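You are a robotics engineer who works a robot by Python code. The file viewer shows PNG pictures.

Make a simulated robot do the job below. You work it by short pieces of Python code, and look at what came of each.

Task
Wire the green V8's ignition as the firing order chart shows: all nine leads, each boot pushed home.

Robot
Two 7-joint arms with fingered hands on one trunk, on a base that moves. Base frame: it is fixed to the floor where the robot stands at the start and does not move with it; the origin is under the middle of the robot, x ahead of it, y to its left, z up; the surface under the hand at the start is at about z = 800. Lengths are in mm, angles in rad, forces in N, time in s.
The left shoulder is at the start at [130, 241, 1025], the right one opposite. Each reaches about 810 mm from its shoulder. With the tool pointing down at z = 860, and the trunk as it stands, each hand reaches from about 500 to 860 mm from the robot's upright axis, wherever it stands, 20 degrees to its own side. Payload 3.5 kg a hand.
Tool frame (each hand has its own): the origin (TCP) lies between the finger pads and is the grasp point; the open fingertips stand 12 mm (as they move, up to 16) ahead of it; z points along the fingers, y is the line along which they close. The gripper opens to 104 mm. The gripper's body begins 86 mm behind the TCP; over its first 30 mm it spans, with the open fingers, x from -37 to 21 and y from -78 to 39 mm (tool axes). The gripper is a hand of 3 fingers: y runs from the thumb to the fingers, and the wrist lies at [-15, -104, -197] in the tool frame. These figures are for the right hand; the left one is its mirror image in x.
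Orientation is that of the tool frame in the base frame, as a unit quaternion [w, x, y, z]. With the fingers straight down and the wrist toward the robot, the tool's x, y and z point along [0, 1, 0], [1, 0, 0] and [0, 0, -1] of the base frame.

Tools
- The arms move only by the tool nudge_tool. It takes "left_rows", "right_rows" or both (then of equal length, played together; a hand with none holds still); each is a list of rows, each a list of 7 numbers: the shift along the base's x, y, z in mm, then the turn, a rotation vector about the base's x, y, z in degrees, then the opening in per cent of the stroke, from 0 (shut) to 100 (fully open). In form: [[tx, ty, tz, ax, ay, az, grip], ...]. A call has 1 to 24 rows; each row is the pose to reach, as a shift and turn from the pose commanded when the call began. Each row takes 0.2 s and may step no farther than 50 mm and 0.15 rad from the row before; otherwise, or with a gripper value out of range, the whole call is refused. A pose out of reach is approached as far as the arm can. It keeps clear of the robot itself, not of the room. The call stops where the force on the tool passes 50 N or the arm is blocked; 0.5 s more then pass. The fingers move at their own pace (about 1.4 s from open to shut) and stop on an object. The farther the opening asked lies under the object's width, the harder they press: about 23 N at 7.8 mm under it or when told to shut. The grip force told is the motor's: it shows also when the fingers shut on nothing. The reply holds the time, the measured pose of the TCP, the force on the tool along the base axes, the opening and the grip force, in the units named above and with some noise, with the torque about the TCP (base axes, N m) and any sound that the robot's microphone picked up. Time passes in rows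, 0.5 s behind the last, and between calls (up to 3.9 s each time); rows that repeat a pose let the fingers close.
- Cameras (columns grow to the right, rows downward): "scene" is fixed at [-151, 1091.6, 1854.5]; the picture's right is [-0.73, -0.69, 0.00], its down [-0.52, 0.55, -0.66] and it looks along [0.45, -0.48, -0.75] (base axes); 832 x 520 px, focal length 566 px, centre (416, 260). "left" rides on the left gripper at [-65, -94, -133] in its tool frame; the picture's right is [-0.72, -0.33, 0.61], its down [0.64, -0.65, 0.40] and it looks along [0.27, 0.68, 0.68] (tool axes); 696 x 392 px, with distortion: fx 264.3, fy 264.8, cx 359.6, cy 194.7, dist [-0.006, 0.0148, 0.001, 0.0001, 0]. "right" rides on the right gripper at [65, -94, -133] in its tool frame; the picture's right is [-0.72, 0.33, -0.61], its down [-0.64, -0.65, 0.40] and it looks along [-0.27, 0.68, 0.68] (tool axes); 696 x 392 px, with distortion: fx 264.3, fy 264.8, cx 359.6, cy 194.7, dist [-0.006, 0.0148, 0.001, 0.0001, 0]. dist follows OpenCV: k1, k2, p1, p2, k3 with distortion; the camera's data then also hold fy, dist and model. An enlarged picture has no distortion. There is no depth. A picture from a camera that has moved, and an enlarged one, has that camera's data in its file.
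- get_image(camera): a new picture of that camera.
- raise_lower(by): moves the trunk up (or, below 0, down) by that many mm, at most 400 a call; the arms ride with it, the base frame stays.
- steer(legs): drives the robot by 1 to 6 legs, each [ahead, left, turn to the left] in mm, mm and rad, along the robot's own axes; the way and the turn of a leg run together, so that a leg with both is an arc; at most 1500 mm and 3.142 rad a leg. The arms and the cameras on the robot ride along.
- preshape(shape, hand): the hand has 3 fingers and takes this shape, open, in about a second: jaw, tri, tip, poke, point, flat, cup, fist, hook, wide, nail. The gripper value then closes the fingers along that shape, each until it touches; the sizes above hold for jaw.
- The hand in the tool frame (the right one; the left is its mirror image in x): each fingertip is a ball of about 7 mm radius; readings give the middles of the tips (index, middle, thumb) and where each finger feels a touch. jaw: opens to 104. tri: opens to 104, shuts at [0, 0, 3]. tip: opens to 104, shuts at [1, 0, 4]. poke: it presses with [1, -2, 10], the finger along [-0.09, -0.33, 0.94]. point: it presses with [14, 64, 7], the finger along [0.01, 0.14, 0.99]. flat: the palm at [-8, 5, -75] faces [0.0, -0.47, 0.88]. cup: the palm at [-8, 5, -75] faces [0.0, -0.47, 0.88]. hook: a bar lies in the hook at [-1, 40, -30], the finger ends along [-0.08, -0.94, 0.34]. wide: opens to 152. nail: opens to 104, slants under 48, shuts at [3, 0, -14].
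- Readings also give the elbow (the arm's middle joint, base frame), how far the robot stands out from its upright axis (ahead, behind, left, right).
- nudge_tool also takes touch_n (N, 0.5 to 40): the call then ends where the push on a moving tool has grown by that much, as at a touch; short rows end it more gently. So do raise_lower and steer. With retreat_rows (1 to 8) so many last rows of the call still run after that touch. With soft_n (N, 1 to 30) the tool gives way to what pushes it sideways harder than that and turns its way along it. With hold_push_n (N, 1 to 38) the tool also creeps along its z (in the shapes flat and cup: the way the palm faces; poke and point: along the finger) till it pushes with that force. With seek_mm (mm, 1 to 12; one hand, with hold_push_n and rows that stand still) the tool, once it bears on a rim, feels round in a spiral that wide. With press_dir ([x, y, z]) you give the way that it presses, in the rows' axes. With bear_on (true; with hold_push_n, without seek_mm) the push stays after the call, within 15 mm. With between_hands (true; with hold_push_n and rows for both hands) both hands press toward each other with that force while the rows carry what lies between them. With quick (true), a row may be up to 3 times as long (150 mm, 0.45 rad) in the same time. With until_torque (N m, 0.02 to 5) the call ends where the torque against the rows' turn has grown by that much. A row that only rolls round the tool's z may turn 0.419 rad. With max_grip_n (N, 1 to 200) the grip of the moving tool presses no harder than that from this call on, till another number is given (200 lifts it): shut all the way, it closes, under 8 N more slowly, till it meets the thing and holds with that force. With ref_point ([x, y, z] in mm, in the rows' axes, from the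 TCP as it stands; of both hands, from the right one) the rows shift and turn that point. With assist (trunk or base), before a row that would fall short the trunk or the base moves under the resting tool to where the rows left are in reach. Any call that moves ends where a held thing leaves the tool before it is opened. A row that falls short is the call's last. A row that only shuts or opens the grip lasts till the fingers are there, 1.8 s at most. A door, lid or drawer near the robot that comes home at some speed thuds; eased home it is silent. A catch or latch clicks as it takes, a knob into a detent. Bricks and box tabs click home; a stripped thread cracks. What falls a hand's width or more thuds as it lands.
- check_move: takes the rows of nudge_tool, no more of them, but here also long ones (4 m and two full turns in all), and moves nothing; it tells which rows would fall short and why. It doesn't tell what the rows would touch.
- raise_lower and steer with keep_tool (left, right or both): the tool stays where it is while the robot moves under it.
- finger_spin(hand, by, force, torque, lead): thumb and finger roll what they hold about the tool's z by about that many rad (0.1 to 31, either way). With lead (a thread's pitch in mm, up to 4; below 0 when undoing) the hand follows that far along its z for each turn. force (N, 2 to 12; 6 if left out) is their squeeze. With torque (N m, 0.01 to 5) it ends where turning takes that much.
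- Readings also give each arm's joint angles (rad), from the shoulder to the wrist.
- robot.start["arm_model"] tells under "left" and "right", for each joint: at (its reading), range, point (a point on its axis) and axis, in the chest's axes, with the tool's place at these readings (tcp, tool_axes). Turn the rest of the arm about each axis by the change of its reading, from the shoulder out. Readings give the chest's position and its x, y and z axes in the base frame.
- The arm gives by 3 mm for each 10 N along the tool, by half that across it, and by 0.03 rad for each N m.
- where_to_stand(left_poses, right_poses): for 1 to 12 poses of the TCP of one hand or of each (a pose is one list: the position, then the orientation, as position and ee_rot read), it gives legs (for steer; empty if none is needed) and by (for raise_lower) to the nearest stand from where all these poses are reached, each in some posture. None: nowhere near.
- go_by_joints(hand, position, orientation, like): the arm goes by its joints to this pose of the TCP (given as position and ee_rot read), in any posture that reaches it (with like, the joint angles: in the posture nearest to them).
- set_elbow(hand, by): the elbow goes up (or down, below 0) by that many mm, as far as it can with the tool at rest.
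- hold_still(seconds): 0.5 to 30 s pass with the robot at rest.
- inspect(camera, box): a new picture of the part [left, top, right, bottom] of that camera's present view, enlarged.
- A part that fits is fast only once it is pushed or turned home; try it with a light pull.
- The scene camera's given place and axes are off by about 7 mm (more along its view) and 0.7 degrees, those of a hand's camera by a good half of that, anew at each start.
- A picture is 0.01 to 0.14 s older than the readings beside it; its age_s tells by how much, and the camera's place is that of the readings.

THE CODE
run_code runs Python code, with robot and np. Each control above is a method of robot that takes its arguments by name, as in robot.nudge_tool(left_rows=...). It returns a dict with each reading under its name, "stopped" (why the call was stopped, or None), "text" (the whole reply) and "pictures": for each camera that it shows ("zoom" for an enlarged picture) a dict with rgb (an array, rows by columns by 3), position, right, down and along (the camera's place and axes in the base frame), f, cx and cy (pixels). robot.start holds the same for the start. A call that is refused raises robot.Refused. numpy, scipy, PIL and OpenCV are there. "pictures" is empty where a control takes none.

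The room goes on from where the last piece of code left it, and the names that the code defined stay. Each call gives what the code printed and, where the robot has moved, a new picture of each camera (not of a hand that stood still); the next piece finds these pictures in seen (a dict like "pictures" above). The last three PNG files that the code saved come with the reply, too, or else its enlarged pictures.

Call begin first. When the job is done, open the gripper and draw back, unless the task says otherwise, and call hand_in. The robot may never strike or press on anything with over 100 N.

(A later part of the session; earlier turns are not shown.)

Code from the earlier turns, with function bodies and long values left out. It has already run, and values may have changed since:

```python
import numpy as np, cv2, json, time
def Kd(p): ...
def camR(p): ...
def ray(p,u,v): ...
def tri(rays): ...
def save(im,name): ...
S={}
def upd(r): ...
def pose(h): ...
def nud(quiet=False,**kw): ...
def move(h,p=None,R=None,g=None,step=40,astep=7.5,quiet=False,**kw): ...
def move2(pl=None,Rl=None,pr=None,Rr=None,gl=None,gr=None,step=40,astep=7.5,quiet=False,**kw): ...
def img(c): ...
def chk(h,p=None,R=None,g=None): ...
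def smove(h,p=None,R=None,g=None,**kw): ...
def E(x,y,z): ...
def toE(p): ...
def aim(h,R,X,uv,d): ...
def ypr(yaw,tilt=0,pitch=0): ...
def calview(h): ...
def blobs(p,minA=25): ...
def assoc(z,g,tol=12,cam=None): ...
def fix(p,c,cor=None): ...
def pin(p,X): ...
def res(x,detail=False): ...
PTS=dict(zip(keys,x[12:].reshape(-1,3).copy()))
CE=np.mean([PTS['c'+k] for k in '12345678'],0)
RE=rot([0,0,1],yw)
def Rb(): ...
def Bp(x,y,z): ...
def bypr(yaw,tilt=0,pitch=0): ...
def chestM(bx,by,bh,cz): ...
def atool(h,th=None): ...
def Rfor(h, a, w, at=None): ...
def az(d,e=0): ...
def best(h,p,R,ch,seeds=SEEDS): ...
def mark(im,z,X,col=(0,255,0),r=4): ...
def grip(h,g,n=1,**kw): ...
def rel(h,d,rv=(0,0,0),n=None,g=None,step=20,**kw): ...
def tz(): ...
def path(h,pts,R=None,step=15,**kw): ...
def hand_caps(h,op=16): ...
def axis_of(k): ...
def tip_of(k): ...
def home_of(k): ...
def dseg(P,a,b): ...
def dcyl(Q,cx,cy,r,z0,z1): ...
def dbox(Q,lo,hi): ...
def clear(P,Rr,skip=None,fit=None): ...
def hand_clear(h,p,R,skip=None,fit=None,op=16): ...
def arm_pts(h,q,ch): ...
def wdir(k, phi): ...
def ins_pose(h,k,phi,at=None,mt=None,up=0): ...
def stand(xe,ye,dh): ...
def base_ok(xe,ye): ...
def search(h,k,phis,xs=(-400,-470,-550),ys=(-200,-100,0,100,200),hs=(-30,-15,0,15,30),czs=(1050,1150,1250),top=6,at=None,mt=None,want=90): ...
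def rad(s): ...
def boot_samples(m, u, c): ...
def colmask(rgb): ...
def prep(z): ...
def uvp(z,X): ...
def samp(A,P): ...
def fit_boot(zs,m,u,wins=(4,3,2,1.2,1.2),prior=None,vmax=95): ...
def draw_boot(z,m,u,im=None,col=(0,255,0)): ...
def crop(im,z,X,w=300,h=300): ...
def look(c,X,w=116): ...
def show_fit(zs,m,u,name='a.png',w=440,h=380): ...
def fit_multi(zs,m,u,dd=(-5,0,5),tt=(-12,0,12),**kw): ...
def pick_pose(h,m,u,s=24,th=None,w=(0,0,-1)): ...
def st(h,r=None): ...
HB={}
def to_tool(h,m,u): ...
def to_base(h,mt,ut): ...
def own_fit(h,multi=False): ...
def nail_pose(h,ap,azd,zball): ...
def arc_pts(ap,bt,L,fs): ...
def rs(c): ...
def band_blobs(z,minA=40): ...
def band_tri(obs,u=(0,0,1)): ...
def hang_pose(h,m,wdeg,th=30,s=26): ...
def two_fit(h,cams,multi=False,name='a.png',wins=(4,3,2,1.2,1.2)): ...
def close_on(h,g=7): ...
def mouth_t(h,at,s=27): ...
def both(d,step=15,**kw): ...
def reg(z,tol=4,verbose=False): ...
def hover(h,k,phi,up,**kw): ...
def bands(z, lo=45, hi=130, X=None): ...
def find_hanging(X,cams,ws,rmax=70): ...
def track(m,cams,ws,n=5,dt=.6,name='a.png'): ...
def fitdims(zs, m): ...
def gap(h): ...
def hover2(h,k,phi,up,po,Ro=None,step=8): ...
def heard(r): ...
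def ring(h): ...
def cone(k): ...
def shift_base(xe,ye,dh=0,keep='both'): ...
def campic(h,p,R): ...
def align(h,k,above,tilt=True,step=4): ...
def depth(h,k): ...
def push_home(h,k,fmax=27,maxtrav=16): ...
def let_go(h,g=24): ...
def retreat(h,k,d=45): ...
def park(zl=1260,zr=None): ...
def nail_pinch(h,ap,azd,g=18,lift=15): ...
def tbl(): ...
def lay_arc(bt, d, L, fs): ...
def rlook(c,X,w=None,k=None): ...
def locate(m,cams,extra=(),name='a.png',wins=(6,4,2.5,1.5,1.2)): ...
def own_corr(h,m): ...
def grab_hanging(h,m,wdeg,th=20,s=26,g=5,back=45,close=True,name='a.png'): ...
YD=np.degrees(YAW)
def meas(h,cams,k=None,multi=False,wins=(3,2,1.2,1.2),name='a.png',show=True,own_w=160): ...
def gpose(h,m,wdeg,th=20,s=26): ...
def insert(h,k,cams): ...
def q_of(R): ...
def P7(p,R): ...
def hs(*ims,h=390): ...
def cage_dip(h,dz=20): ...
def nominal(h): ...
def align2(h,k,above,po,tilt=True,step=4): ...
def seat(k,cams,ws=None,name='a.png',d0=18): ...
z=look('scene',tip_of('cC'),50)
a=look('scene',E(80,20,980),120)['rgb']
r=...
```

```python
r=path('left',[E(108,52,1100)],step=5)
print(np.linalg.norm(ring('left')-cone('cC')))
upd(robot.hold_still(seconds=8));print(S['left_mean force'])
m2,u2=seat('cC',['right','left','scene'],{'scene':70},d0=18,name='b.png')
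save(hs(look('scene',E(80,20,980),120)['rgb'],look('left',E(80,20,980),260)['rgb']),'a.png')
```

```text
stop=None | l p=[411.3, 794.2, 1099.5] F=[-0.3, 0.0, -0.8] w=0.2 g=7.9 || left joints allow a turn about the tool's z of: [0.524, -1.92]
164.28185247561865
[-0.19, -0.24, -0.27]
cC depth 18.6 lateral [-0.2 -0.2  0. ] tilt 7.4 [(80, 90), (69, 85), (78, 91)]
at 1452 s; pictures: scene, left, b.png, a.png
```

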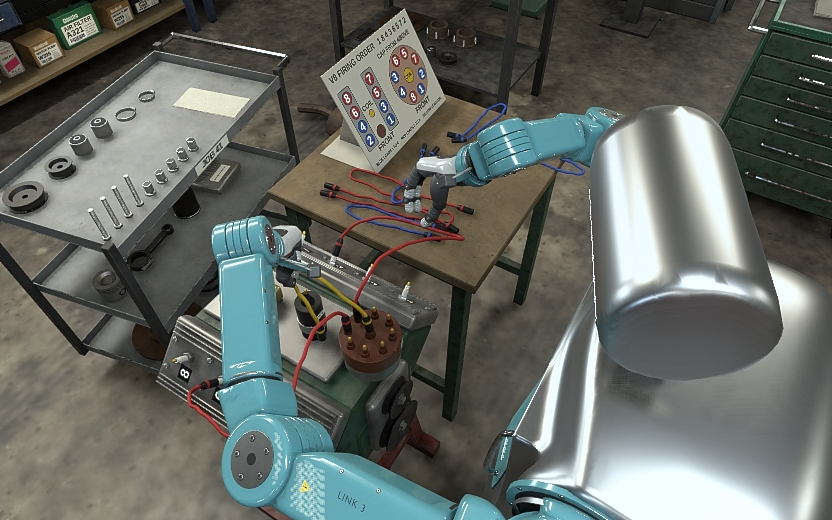

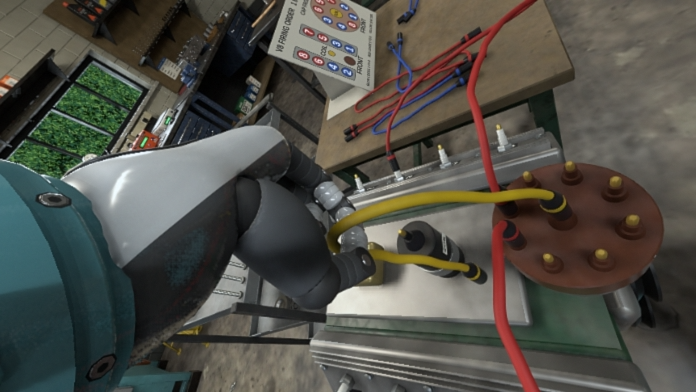

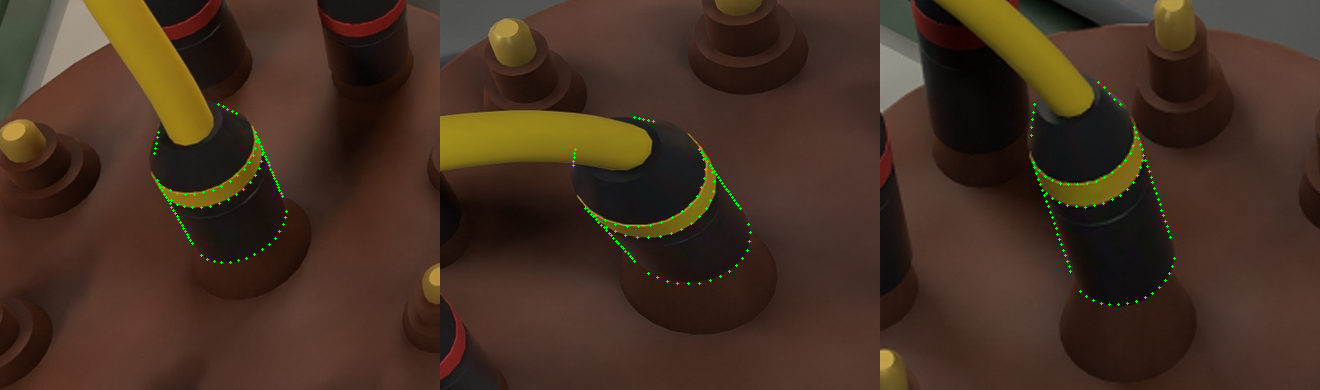

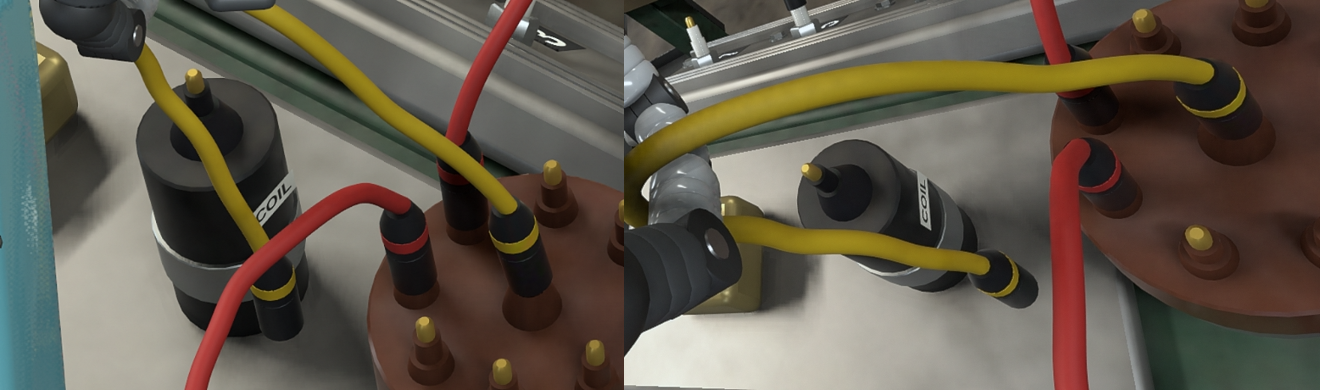

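```python
shift_base(-440,30)
r=path('left',[E(114,20,1102),E(114,-20,1102),E(106,-72,1092)],ypr(-65),step=5,touch_n=3)
print(np.linalg.norm(ring('left')-cone('cC')))
upd(robot.hold_still(seconds=10));print(S['left_mean force'])
X=E(90,-60,945)
zs,out=find_hanging(X,['scene','left'],[100,170])
print([(toE(m).round(1),round(e,2)) for m,e in out])
save(hs(zs[0]['rgb'],zs[1]['rgb']),'a.png')
```

```text
stop=None | l p=[413.2, 792.0, 1100.5] F=[-0.5, 0.2, -0.7] w=0.2 g=7.6 | r p=[317.9, 586.6, 1169.6] F=[0.6, -0.2, 0.7] w=25.5 g=0.1
base E [-441.4   27.1] 0.3
stop=None | l p=[433.2, 683.5, 1093.0] F=[0.4, 0.2, -0.1] w=0.2 g=8.3 || left joints allow a turn about the tool's z of: [0.524, -1.745]
stop=None | l p=[437.9, 672.0, 1093.4] F=[-1.0, 0.6, -0.1] w=0.2 g=8.2 || left joints allow a turn about the tool's z of: [0.349, -1.571]
167.91276169383946
[-0.54, 0.33, -0.57]
[]
at 1473 s; pictures: scene, left, a.png
```

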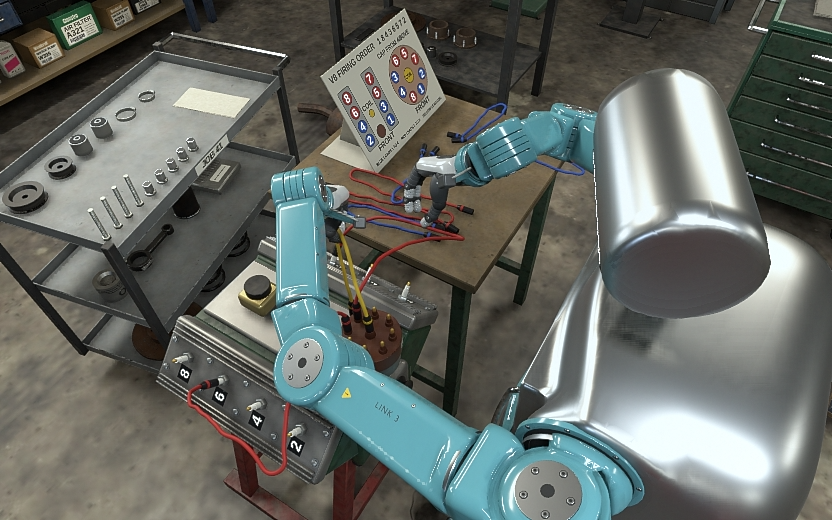

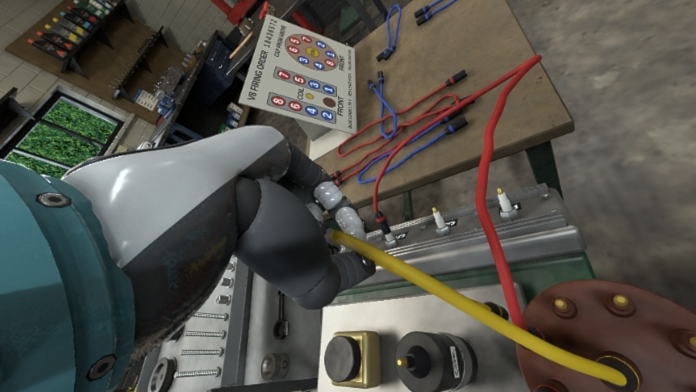

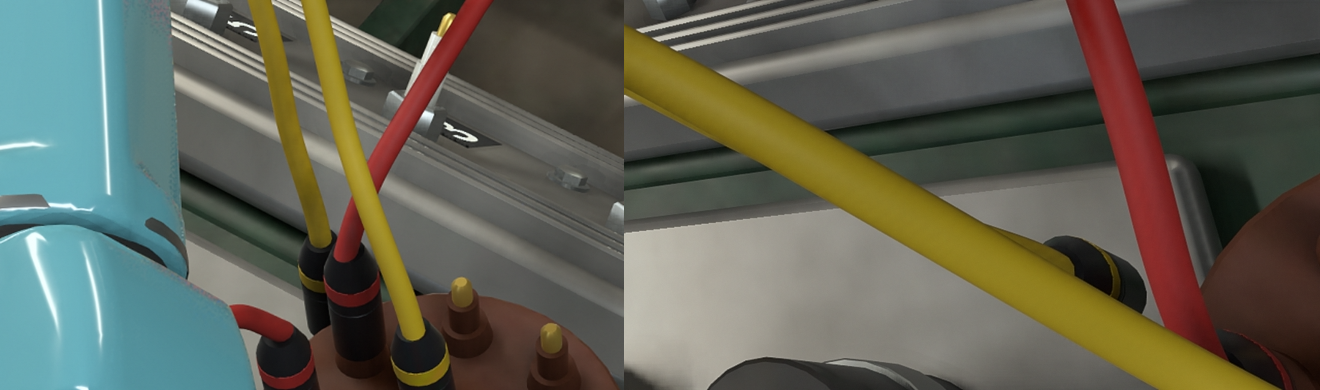

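```python
def cmask(rgb,col):
    hsv=cv2.cvtColor(np.ascontiguousarray(rgb),cv2.COLOR_RGB2HSV).astype(int);H,Sa,V=hsv[...,0],hsv[...,1],hsv[...,2]
    if col=='r': m=((H<5)|(H>172))&(Sa>150)&(V>70)
    elif col=='b': m=(H>103)&(H<122)&(Sa>110)&(V>55)
    else: m=(H>18)&(H<32)&(Sa>165)&(V>80)
    return m
def carve(ps,col,lo,hi,s=5,need=None):
    g=np.stack(np.meshgrid(*[np.arange(a,b+1,s) for a,b in zip(lo,hi)],indexing='ij'),-1).reshape(-1,3).astype(float)
    P=g@RE.T+np.array([CE[0],CE[1],0]);cnt=np.zeros(len(g),int)
    for p in ps:
        m=cmask(p['rgb'],col);dt=cv2.distanceTransform((~m).astype(np.uint8),cv2.DIST_L2,3)
        Xc=(P-np.array(p['position']))@camR(p);K,d=Kd(p);zc=np.maximum(Xc[:,2],1e-3);a=Xc[:,0]/zc;b=Xc[:,1]/zc;r2=np.minimum(a*a+b*b,9);f=1+d[0]*r2+d[1]*r2*r2
        u=(K[0,0]*a*f+K[0,2]);v=(K[1,1]*b*f+K[1,2]);H,W=m.shape
        ok=(Xc[:,2]>30)&(u>=0)&(u<W)&(v>=0)&(v<H)
        ui=np.clip(u,0,W-1).astype(int);vi=np.clip(v,0,H-1).astype(int)
        cnt+=ok&(dt[vi,ui]*zc/K[0,0]<s*.6)
    return g[cnt>=(need or len(ps))]
def thin(g,r=25):
    out=[];g=g.copy()
    while len(g):
        n=np.linalg.norm(g-g[0],axis=1)<r;out.append((g[n].mean(0),n.sum()));g=g[~n]
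    return out
ps=[fix(img(c),c) for c in ('scene','left','right')]
g=carve(ps,'r',(-100,-360,860),(300,-10,1120))
print([(np.round(a).astype(int).tolist(),int(n)) for a,n in thin(g)])
save(ps[2]['rgb'],'a.png')
```

```text
[([-33, -285, 969], 68), ([-29, -262, 990], 40), ([-23, -307, 944], 66), ([-28, -247, 1007], 19), ([-14, -323, 922], 29), ([-13, -293, 958], 39), ([-17, -266, 977], 6), ([-5, -339, 898], 13), ([-4, -313, 936], 7), ([-5, -355, 880], 1), ([0, -322, 918], 2), ([19, -143, 1050], 28), ([29, -148, 1032], 48), ([29, -119, 1051], 58), ([31, -96, 1062], 24), ([35, -77, 1051], 58), ([36, -53, 1039], 52), ([35, -32, 1033], 15), ([38, -150, 1014], 11), ([40, -125, 1028], 31), ([42, -102, 1036], 38), ([50, -135, 1114], 11), ([44, -80, 1026], 20), ([44, -48, 1017], 20), ([44, -24, 998], 5), ([50, -225, 1042], 2), ([50, -115, 1012], 4), ([61, -240, 1022], 4), ([65, -148, 1099], 7), ([70, -250, 1010], 1), ([88, -160, 1072], 11), ([98, -272, 965], 11), ([102, -172, 1053], 14), ([112, -286, 945], 14), ([117, -185, 1033], 13), ([128, -300, 925], 2), ([131, -199, 1013], 8), ([142, -210, 998], 3), ([189, -206, 951], 6), ([203, -218, 932], 19), ([217, -263, 992], 3), ([218, -227, 910], 39), ([212, -210, 918], 2), ([233, -244, 888], 39), ([230, -225, 892], 7), ([247, -258, 866], 33), ([242, -239, 874], 4)]
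at 1476 s; pictures: a.png
```

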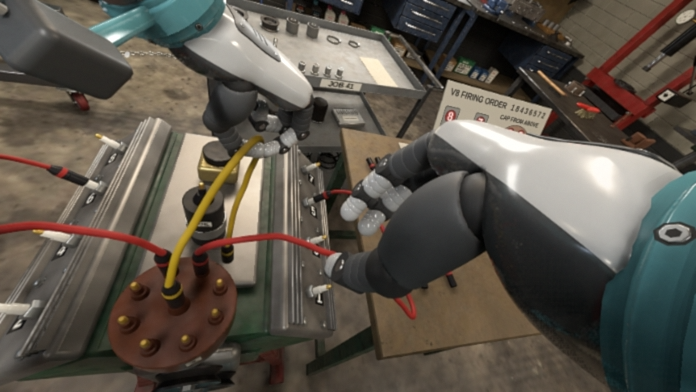

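```python
m0=E(78,-50,915);W=YD+115
pg,Rg=gpose('right',m0,W)
r=path('right',[E(30,-200,1170),E(130,-215,1130)],Rg,step=20,quiet=True)
if r:
    nud(quiet=True,right_rows=[[0,0,0,0,0,0,36]]*2)
    r=path('right',[E(135,-200,985),E(118,-135,965)],step=10,touch_n=4)
    zs,out=find_hanging(m0+[0,0,25],['right','scene'],[200,90])
    print([(toE(m).round(1),round(e,2)) for m,e in out])
    save(hs(zs[0]['rgb'],zs[1]['rgb']),'a.png')
```

```text
stop=None | r p=[463.0, 612.8, 964.7] F=[0.8, 0.3, 0.6] w=36.2 g=0.1 || right joints allow a turn about the tool's z of: [1.222, -0.873]
[]
at 1491 s; pictures: scene, right, a.png
```

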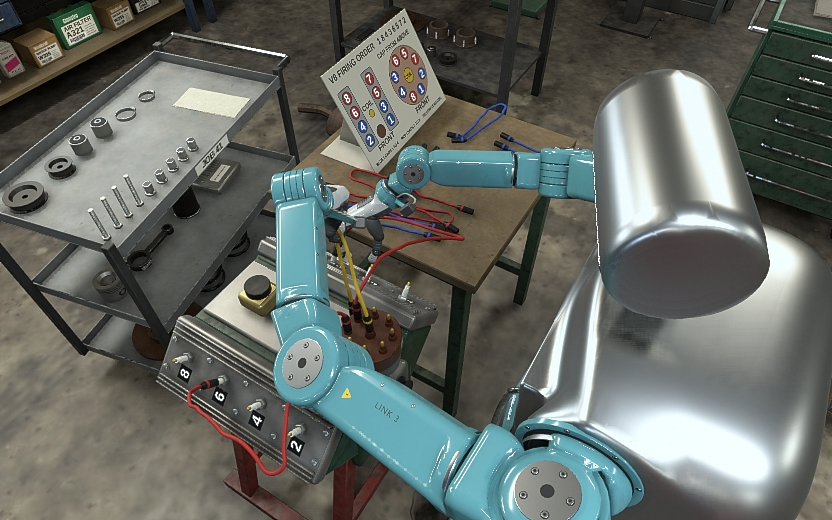

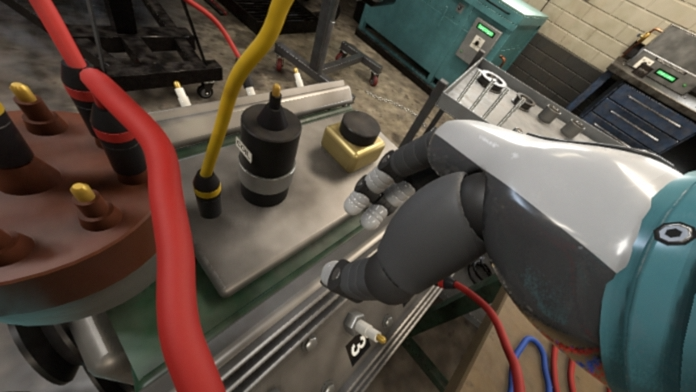

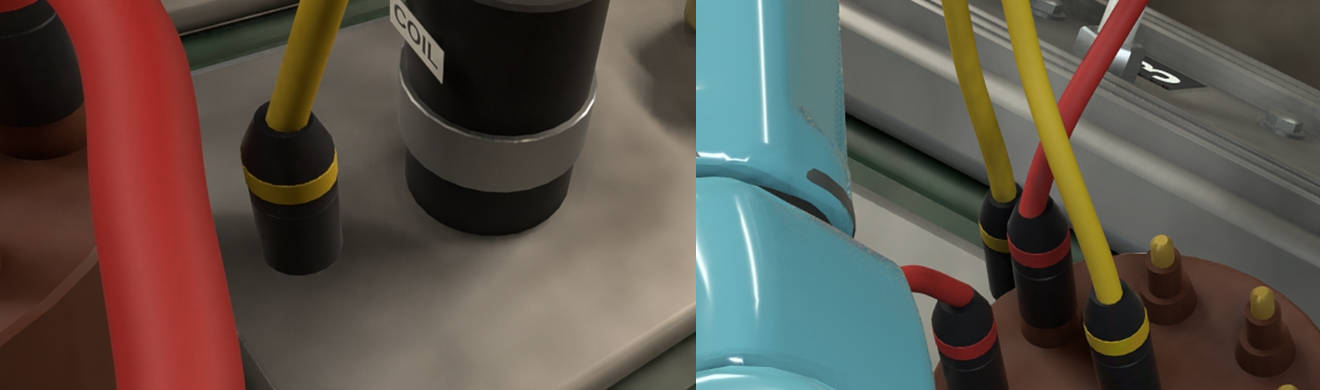

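```python
X,e=tri([ray(zs[0],289,113),ray(zs[1],408,263)]);print(toE(X),e)
m,zz=locate(X-[0,0,45],['right','scene','left'],wins=(4,2.5,1.5,1.2))
pg,Rg=gpose('right',m,W);print(hand_clear('right',pg,Rg,op=36),chk('right',pg,Rg,36)[0])
```

```text
[ 72.6 -39.  956. ] [0.8532687468152944, 0.853268746815356]
boot [ 72.1 -41.  910.6] [0.0, 0.0, 1.0] [(83, 90), (33, 39), (34, 38)] [(1, [-0.6, -1.4]), (3, [-0.1, -0.0]), (3, [-0.1, -0.1])]
(0.3, 'cap') True
at 1495 s; pictures: scene, a.png
```

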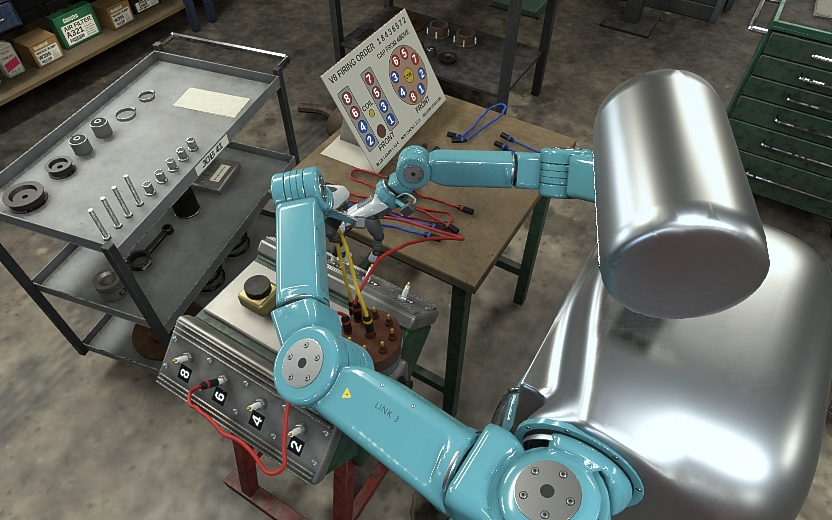

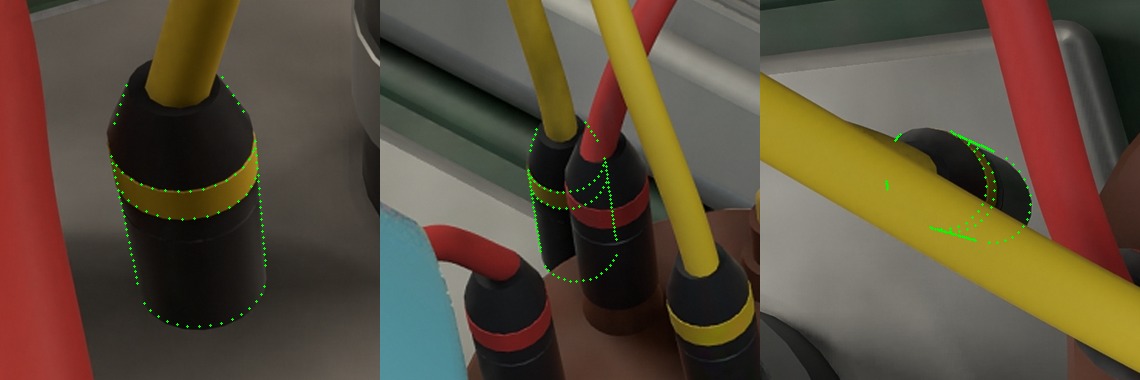

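```python
rel('left',RE@[12,-8,-9],step=3,touch_n=3)
print(np.linalg.norm(ring('left')-cone('cC')))
upd(robot.hold_still(seconds=10));print(S['left_mean force'])
m1=m+RE@[12,-8,-7]
z0=look('right',m1+[0,0,22],170);b=bands(z0,X=m1+[0,0,30]);print(b)
z1=look('scene',m1+[0,0,22],80);b1=bands(z1,X=m1+[0,0,30]);print(b1)
m,zz=locate(m1,['right','scene','left'],wins=(7,5,3,1.5,1.2))
for w in (100,115,130):
    pg,Rg=gpose('right',m,YD+w);print(w,hand_clear('right',pg,Rg,op=36),chk('right',pg,Rg,36)[0])
```

```text
stop=None | l p=[450.9, 667.8, 1082.8] F=[-1.8, 0.4, -2.3] w=0.2 g=7.8 || left joints allow a turn about the tool's z of: [0.175, -1.396]
172.58700089288718
[-1.1, 0.4, -1.02]
[(np.float64(340.0700787401575), np.float64(199.84173228346458))]
[(np.float64(484.23889780631356), np.float64(319.5449438202247)), (np.float64(668.7780487804878), np.float64(314.39268292682925)), (np.float64(606.3331015299026), np.float64(444.0456652758461))]
boot [ 82.  -48.5 903.9] [0.02, -0.0, 1.0] [(65, 91), (35, 49), (31, 44)] [None, (2, [-0.1, -0.0]), (2, [0.7, 1.3])]
100 (6.5, 'cap') True
115 (12.6, 'cap') True
130 (7.3, 'coilbody') True
at 1512 s; pictures: scene, left, a.png
```

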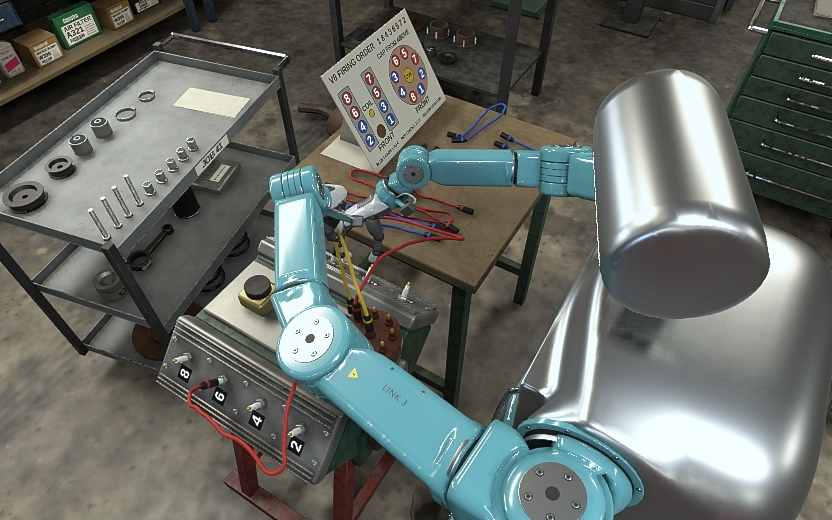

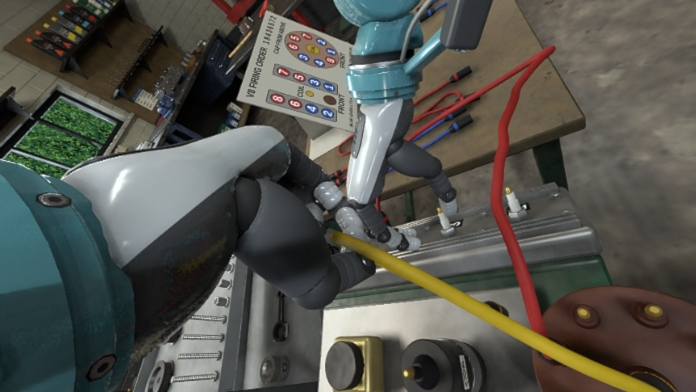

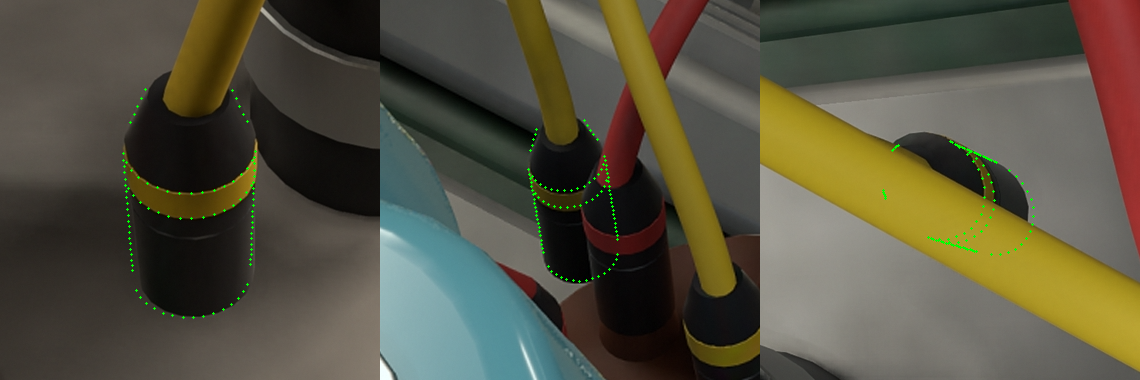

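```python
r=grab_hanging('right',m,YD+115)
print(S['left_contact_force'],gap('right'))
```

```text
own view [0.6 0.4 0.4] [(70, 85)]
stop=None | r p=[409.1, 687.8, 932.7] F=[0.7, 0.2, 0.5] w=36.2 g=0.2 || right joints allow a turn about the tool's z of: [1.396, -1.047]
stop=None | r p=[409.0, 687.9, 932.8] F=[-0.7, -0.1, 0.8] w=4.5 g=0.0 || right joints allow a turn about the tool's z of: [1.396, -1.047]
 tips [[8.7, 9.3, 4.0], [-9.4, 8.3, 3.2], [-0.1, -8.8, 3.2]] touch None
[-0.4, 0.6, -0.8] 160.9222998994803
at 1522 s; pictures: scene, right, a.png
```

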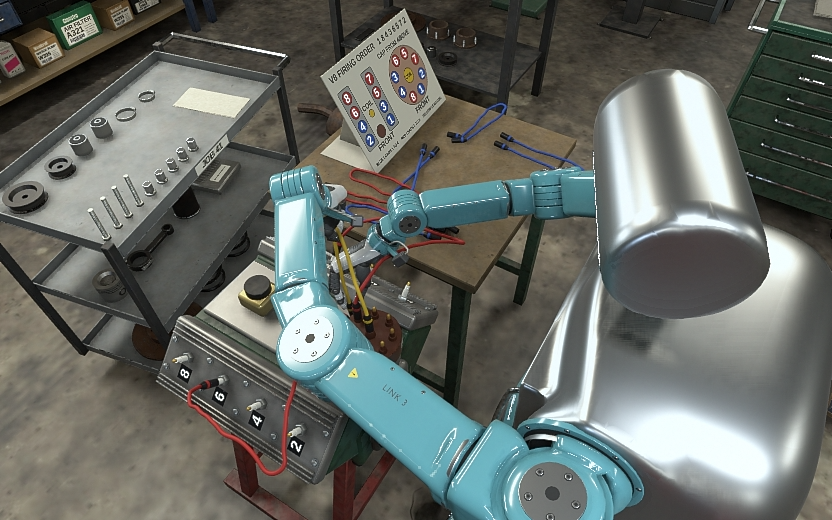

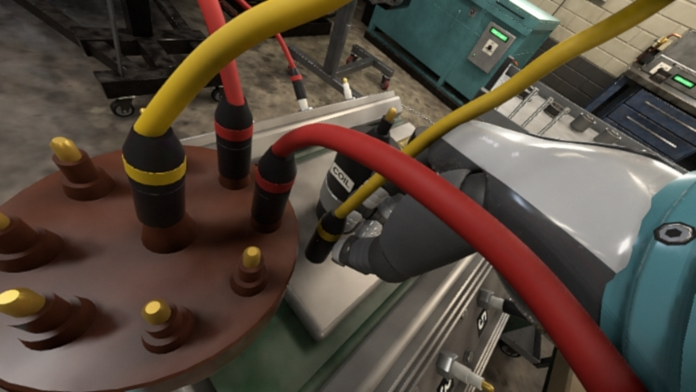

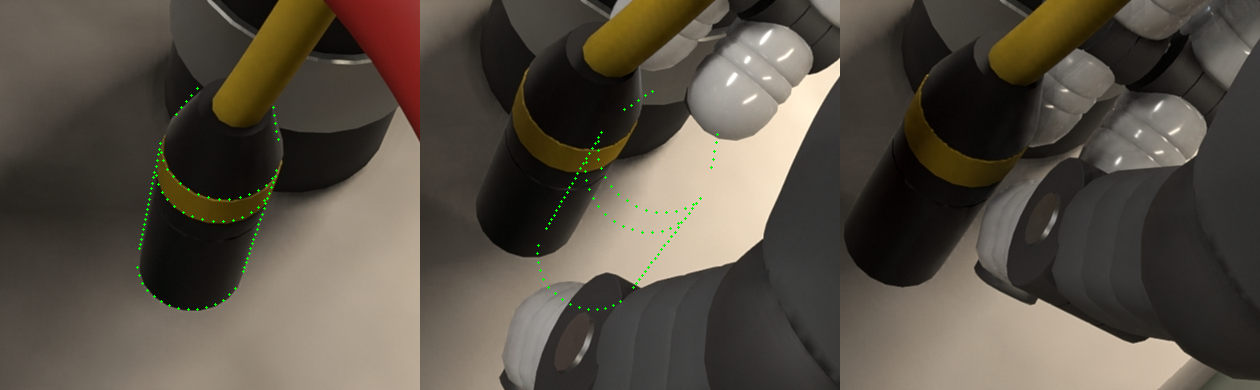

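```python
nud(quiet=True,right_rows=[[0,0,0,0,0,0,g] for g in (15,25,36,36)])
W=YD+112
pg,Rg=gpose('right',m,W,th=36);print(hand_clear('right',pg,Rg,op=36),chk('right',pg,Rg,36)[0])
move('right',pg-az(W)*45+[0,0,5],Rg,step=8,quiet=True)
upd(robot.hold_still(seconds=10))
m,zz=locate(m,['right','scene','left'],wins=(5,3,1.5,1.2),name='b.png')
r=grab_hanging('right',m,W,th=36,close=False)
```

```text
(11.4, 'cap') True
boot [ 82.2 -48.7 902.5] [0.02, 0.0, 1.0] [(23, 29), (40, 49), (29, 39)] [None, (2, [-0.1, -0.0]), (2, [0.7, 1.1])]
own view [ 0.6 -0.2  0. ] [(53, 61)]
stop=None | r p=[409.1, 686.9, 931.3] F=[-0.1, 0.1, 0.1] w=36.4 g=0.1 || right joints allow a turn about the tool's z of: [1.396, -0.698]
at 1544 s; pictures: scene, right, b.png, a.png
```

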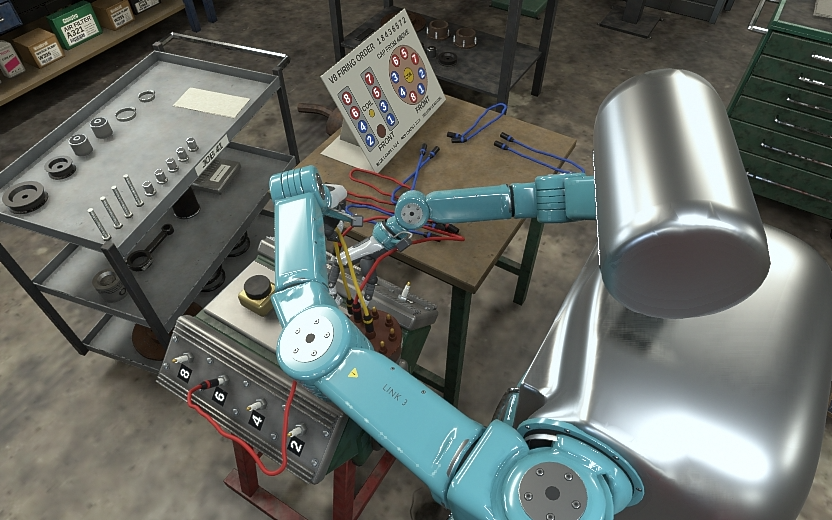

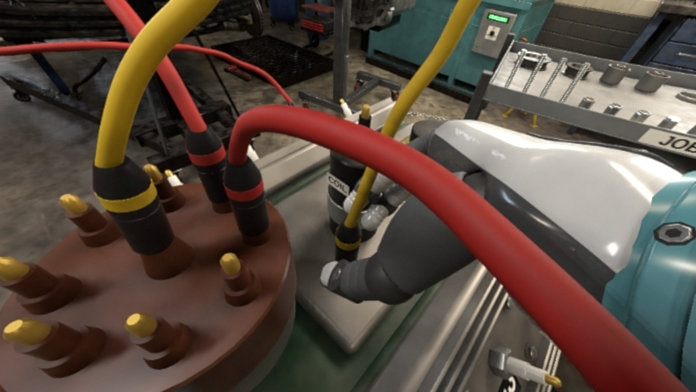

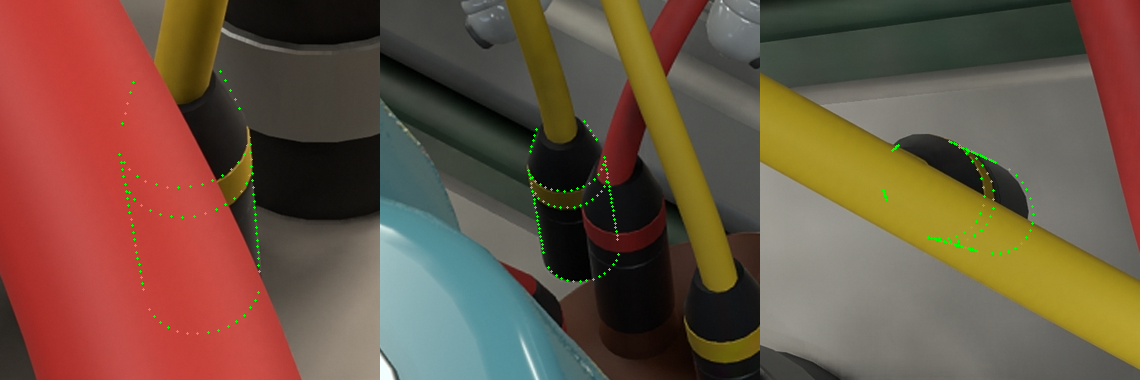

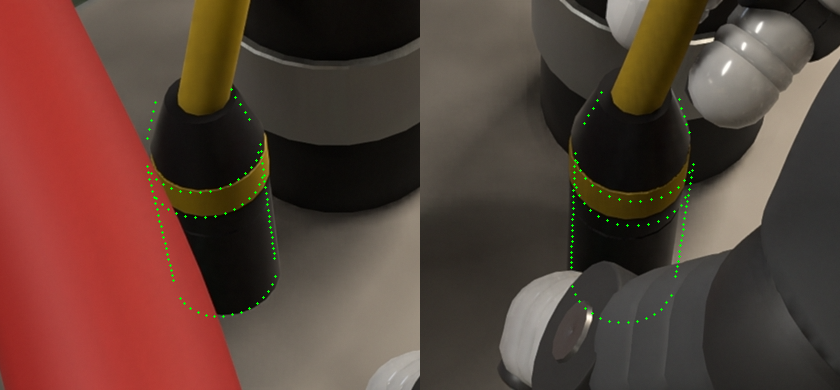

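```python
r=close_on('right',5)
def duo(h,steps,step=7,**kw):
    o='left' if h=='right' else 'right'
    for mE,rE in steps:
        p,R=pose(h);po,Ro=pose(o)
        t={h:E(*mE)-R@HB[h][0],o:E(*rE)-Ro@[0,0,-20]}
        for hh in t:
            ok,tx=chk(hh,t[hh],None)
            if not ok: print('NOT MOVED',tx.split('\n')[0]);return None
        r=move2(t['left'],None,t['right'],None,step=step,quiet=True,**kw)
        print('gap %.0f'%gap(h),S[h+'_contact_force'],S[o+'_contact_force'],'w',S[h+'_grip_width'],S[h+'_grip_force'])
        if r['stopped']: return None
    return r
if S['right_grip_width']>7:
    r=duo('right',[((105,-62,930),(105,-35,1115)),((135,-62,975),(92,15,1125)),((145,-35,1008),(80,45,1130)),((150,0,1008),(80,45,1130))])
    zs=meas('right',['right','left','scene'],'coil',multi=True,wins=(2.5,1.5,1.2))
```

```text
stop=None | r p=[409.2, 686.9, 931.3] F=[-0.1, 0.0, 0.8] w=11.5 g=13.4 || right joints allow a turn about the tool's z of: [1.396, -0.698]
 tips [[9.3, 12.2, 4.4], [-9.6, 11.0, 3.0], [-1.2, -10.7, 2.0]] touch [[6.3, 8.7, 3.5], [-4.9, 7.7, 7.2], [0.0, -5.6, 2.8]]
gap 144 [-1.1, -0.2, -1.7] [0.4, 0.6, 1.6] w 10.3 17.2
gap 137 [0.5, -0.4, -0.2] [0.4, -0.5, 0.4] w 10.3 15.4
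gap 129 [0.2, -0.3, -1.0] [-0.3, 0.6, -0.6] w 10.2 14.7
gap 112 [0.3, 0.1, -0.7] [-0.9, 0.0, -0.4] w 10.0 13.9
 in hand: mouth [-7.8  5.9 27.9] s26 [2.5 0.8 4.6] a [-0.4, 0.2, 0.9] [(30, 36), (4, 9), (20, 31)] [(2, [0.6, -0.7]), (2, [1.2, 1.0]), (4, [-0.0, 0.1])] w 10.0 g 13.9
 to coil : above tip 29.5 lateral(E) [2.  9.3 0. ] tilt 16.3
at 1559 s; pictures: scene, right, left, a.png
```

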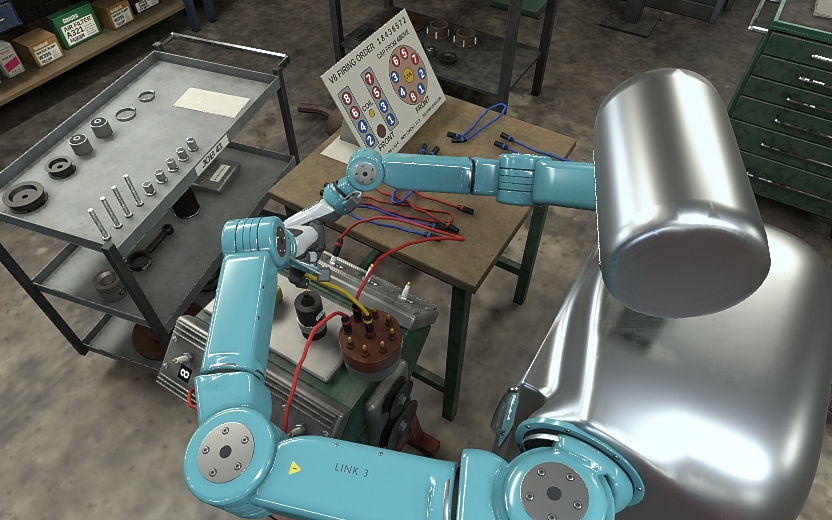

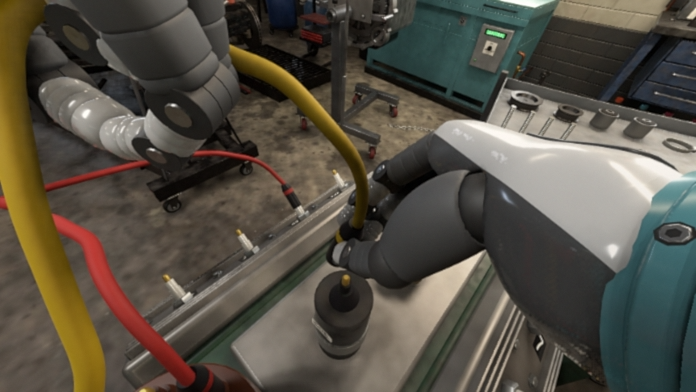

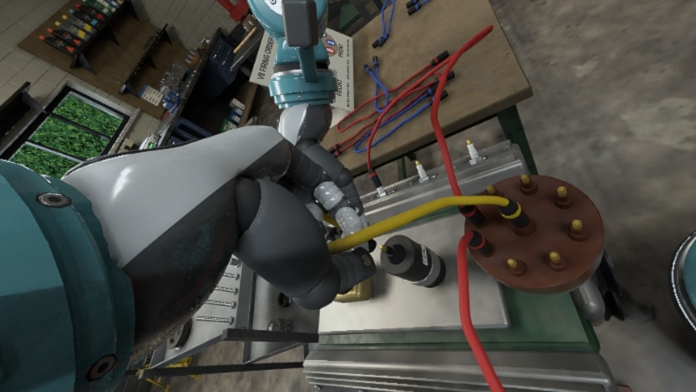

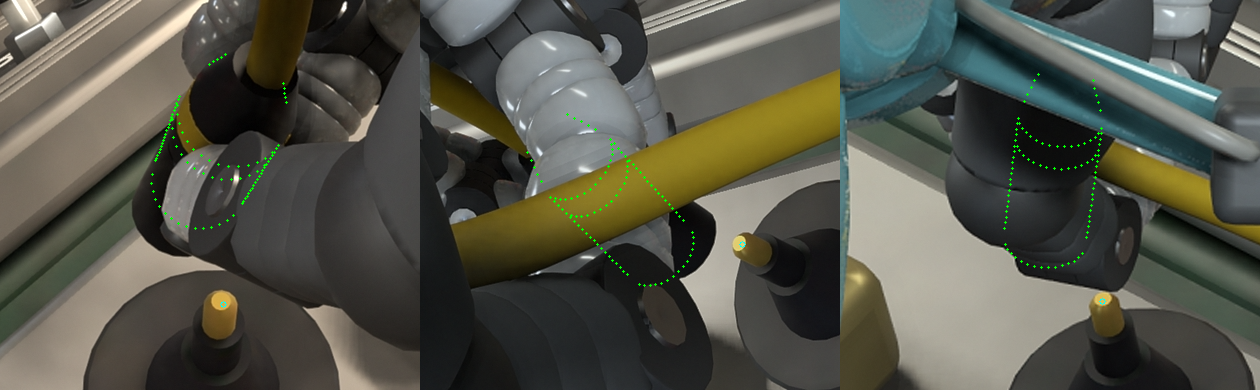

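```python
nud(quiet=True,left_rows=[[0,0,0,0,0,0,g] for g in (10,20,35,50,65,75,75)],max_grip_n=200)
r=rel('left',RE@[-5,15,70],step=7,touch_n=3)
print(S['right_grip_width'],S['right_grip_force'])
save(hs(look('right',E(110,20,1080),400)['rgb'],look('left',E(110,20,1080),300)['rgb']),'a.png')
```

```text
stop=None | l p=[378.1, 795.7, 1181.3] F=[-0.3, -0.3, 0.3] w=79.3 g=0.1 || left joints allow a turn about the tool's z of: [1.047, -2.793]
9.7 12.8
at 1569 s; pictures: scene, left, a.png
```

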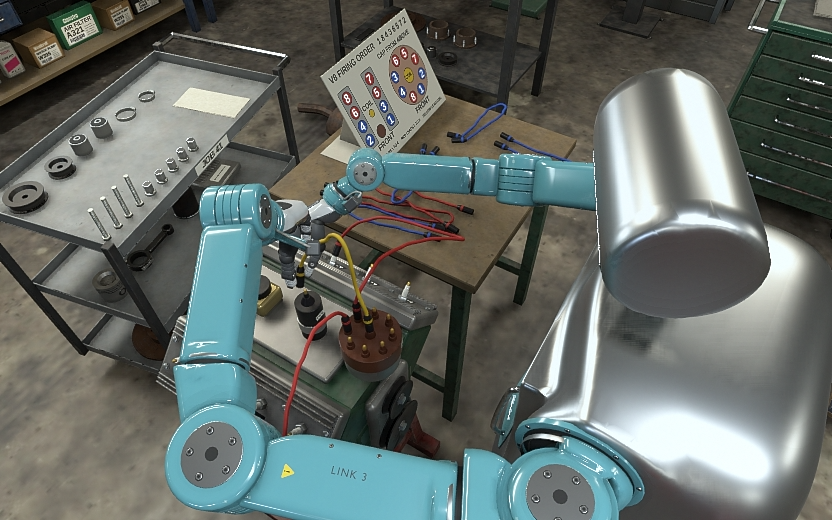

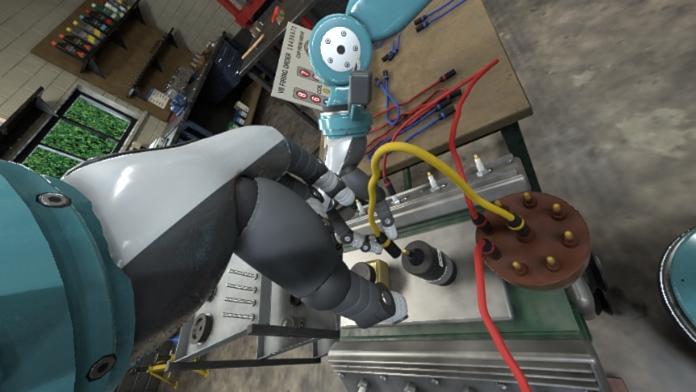

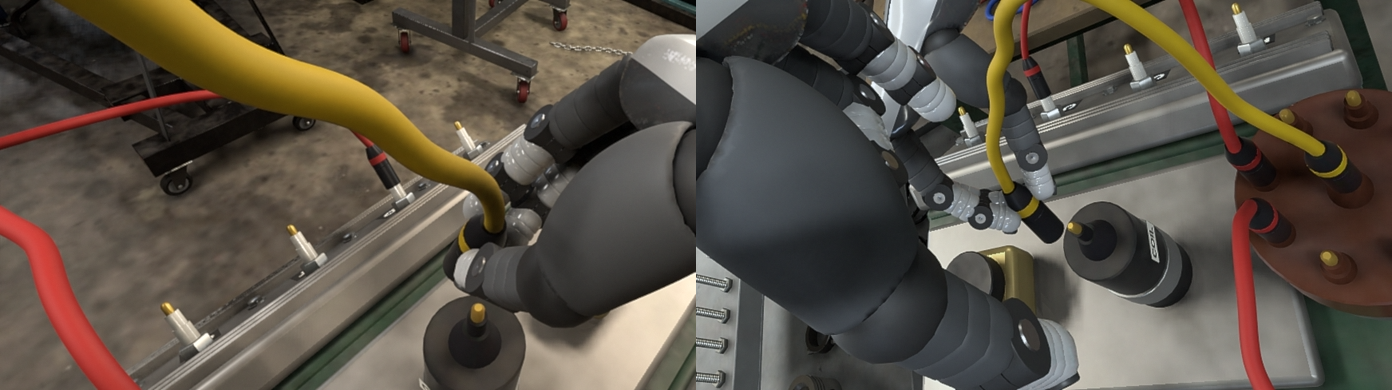

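```python
rel('left',RE@[-5,25,0],step=10,quiet=True)
zs=meas('right',['right','left','scene'],'coil',multi=True,wins=(4,2.5,1.5,1.2))
```

```text
in hand: mouth [-7.3  3.9 31.4] s26 [-0.2  2.   6.4] a [-0.28, 0.07, 0.96] [(46, 66), (74, 78), (66, 71)] [(2, [-0.8, -0.1]), (4, [1.0, 0.0]), (4, [0.0, 0.1])] w 9.4 g 12.0
 to coil : above tip 27.4 lateral(E) [-1.8 11.5  0. ] tilt 20.2
at 1571 s; pictures: scene, left, a.png
```

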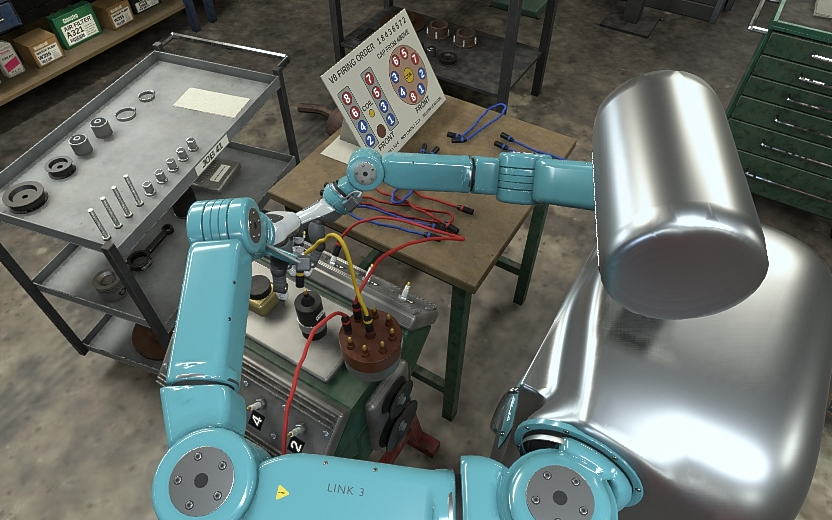

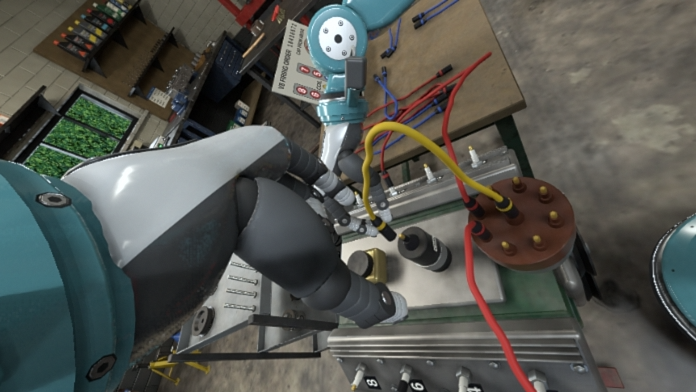

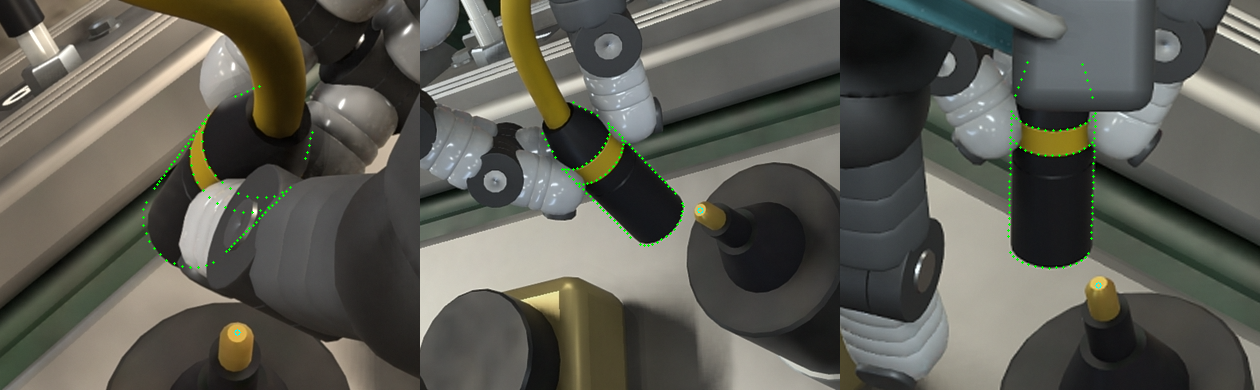

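```python
smove('left',pose('left')[0]+RE@[35,35,0],step=12,quiet=True)
align('right','coil',8)
zs=meas('right',['right','left','scene'],'coil',wins=(3,2,1.2))
```

```text
in hand: mouth [-6.   4.1 30.7] s26 [1.9 1.6 6.1] a [-0.31, 0.1, 0.95] [(38, 63), (58, 77), (66, 77)] [(2, [-0.4, -1.2]), (3, [1.4, 0.8]), (4, [-0.1, 0.1])] w 9.1 g 8.2
 to coil : above tip 8.4 lateral(E) [0.8 0.5 0. ] tilt 2.2
at 1575 s; pictures: scene, right, left, a.png
```

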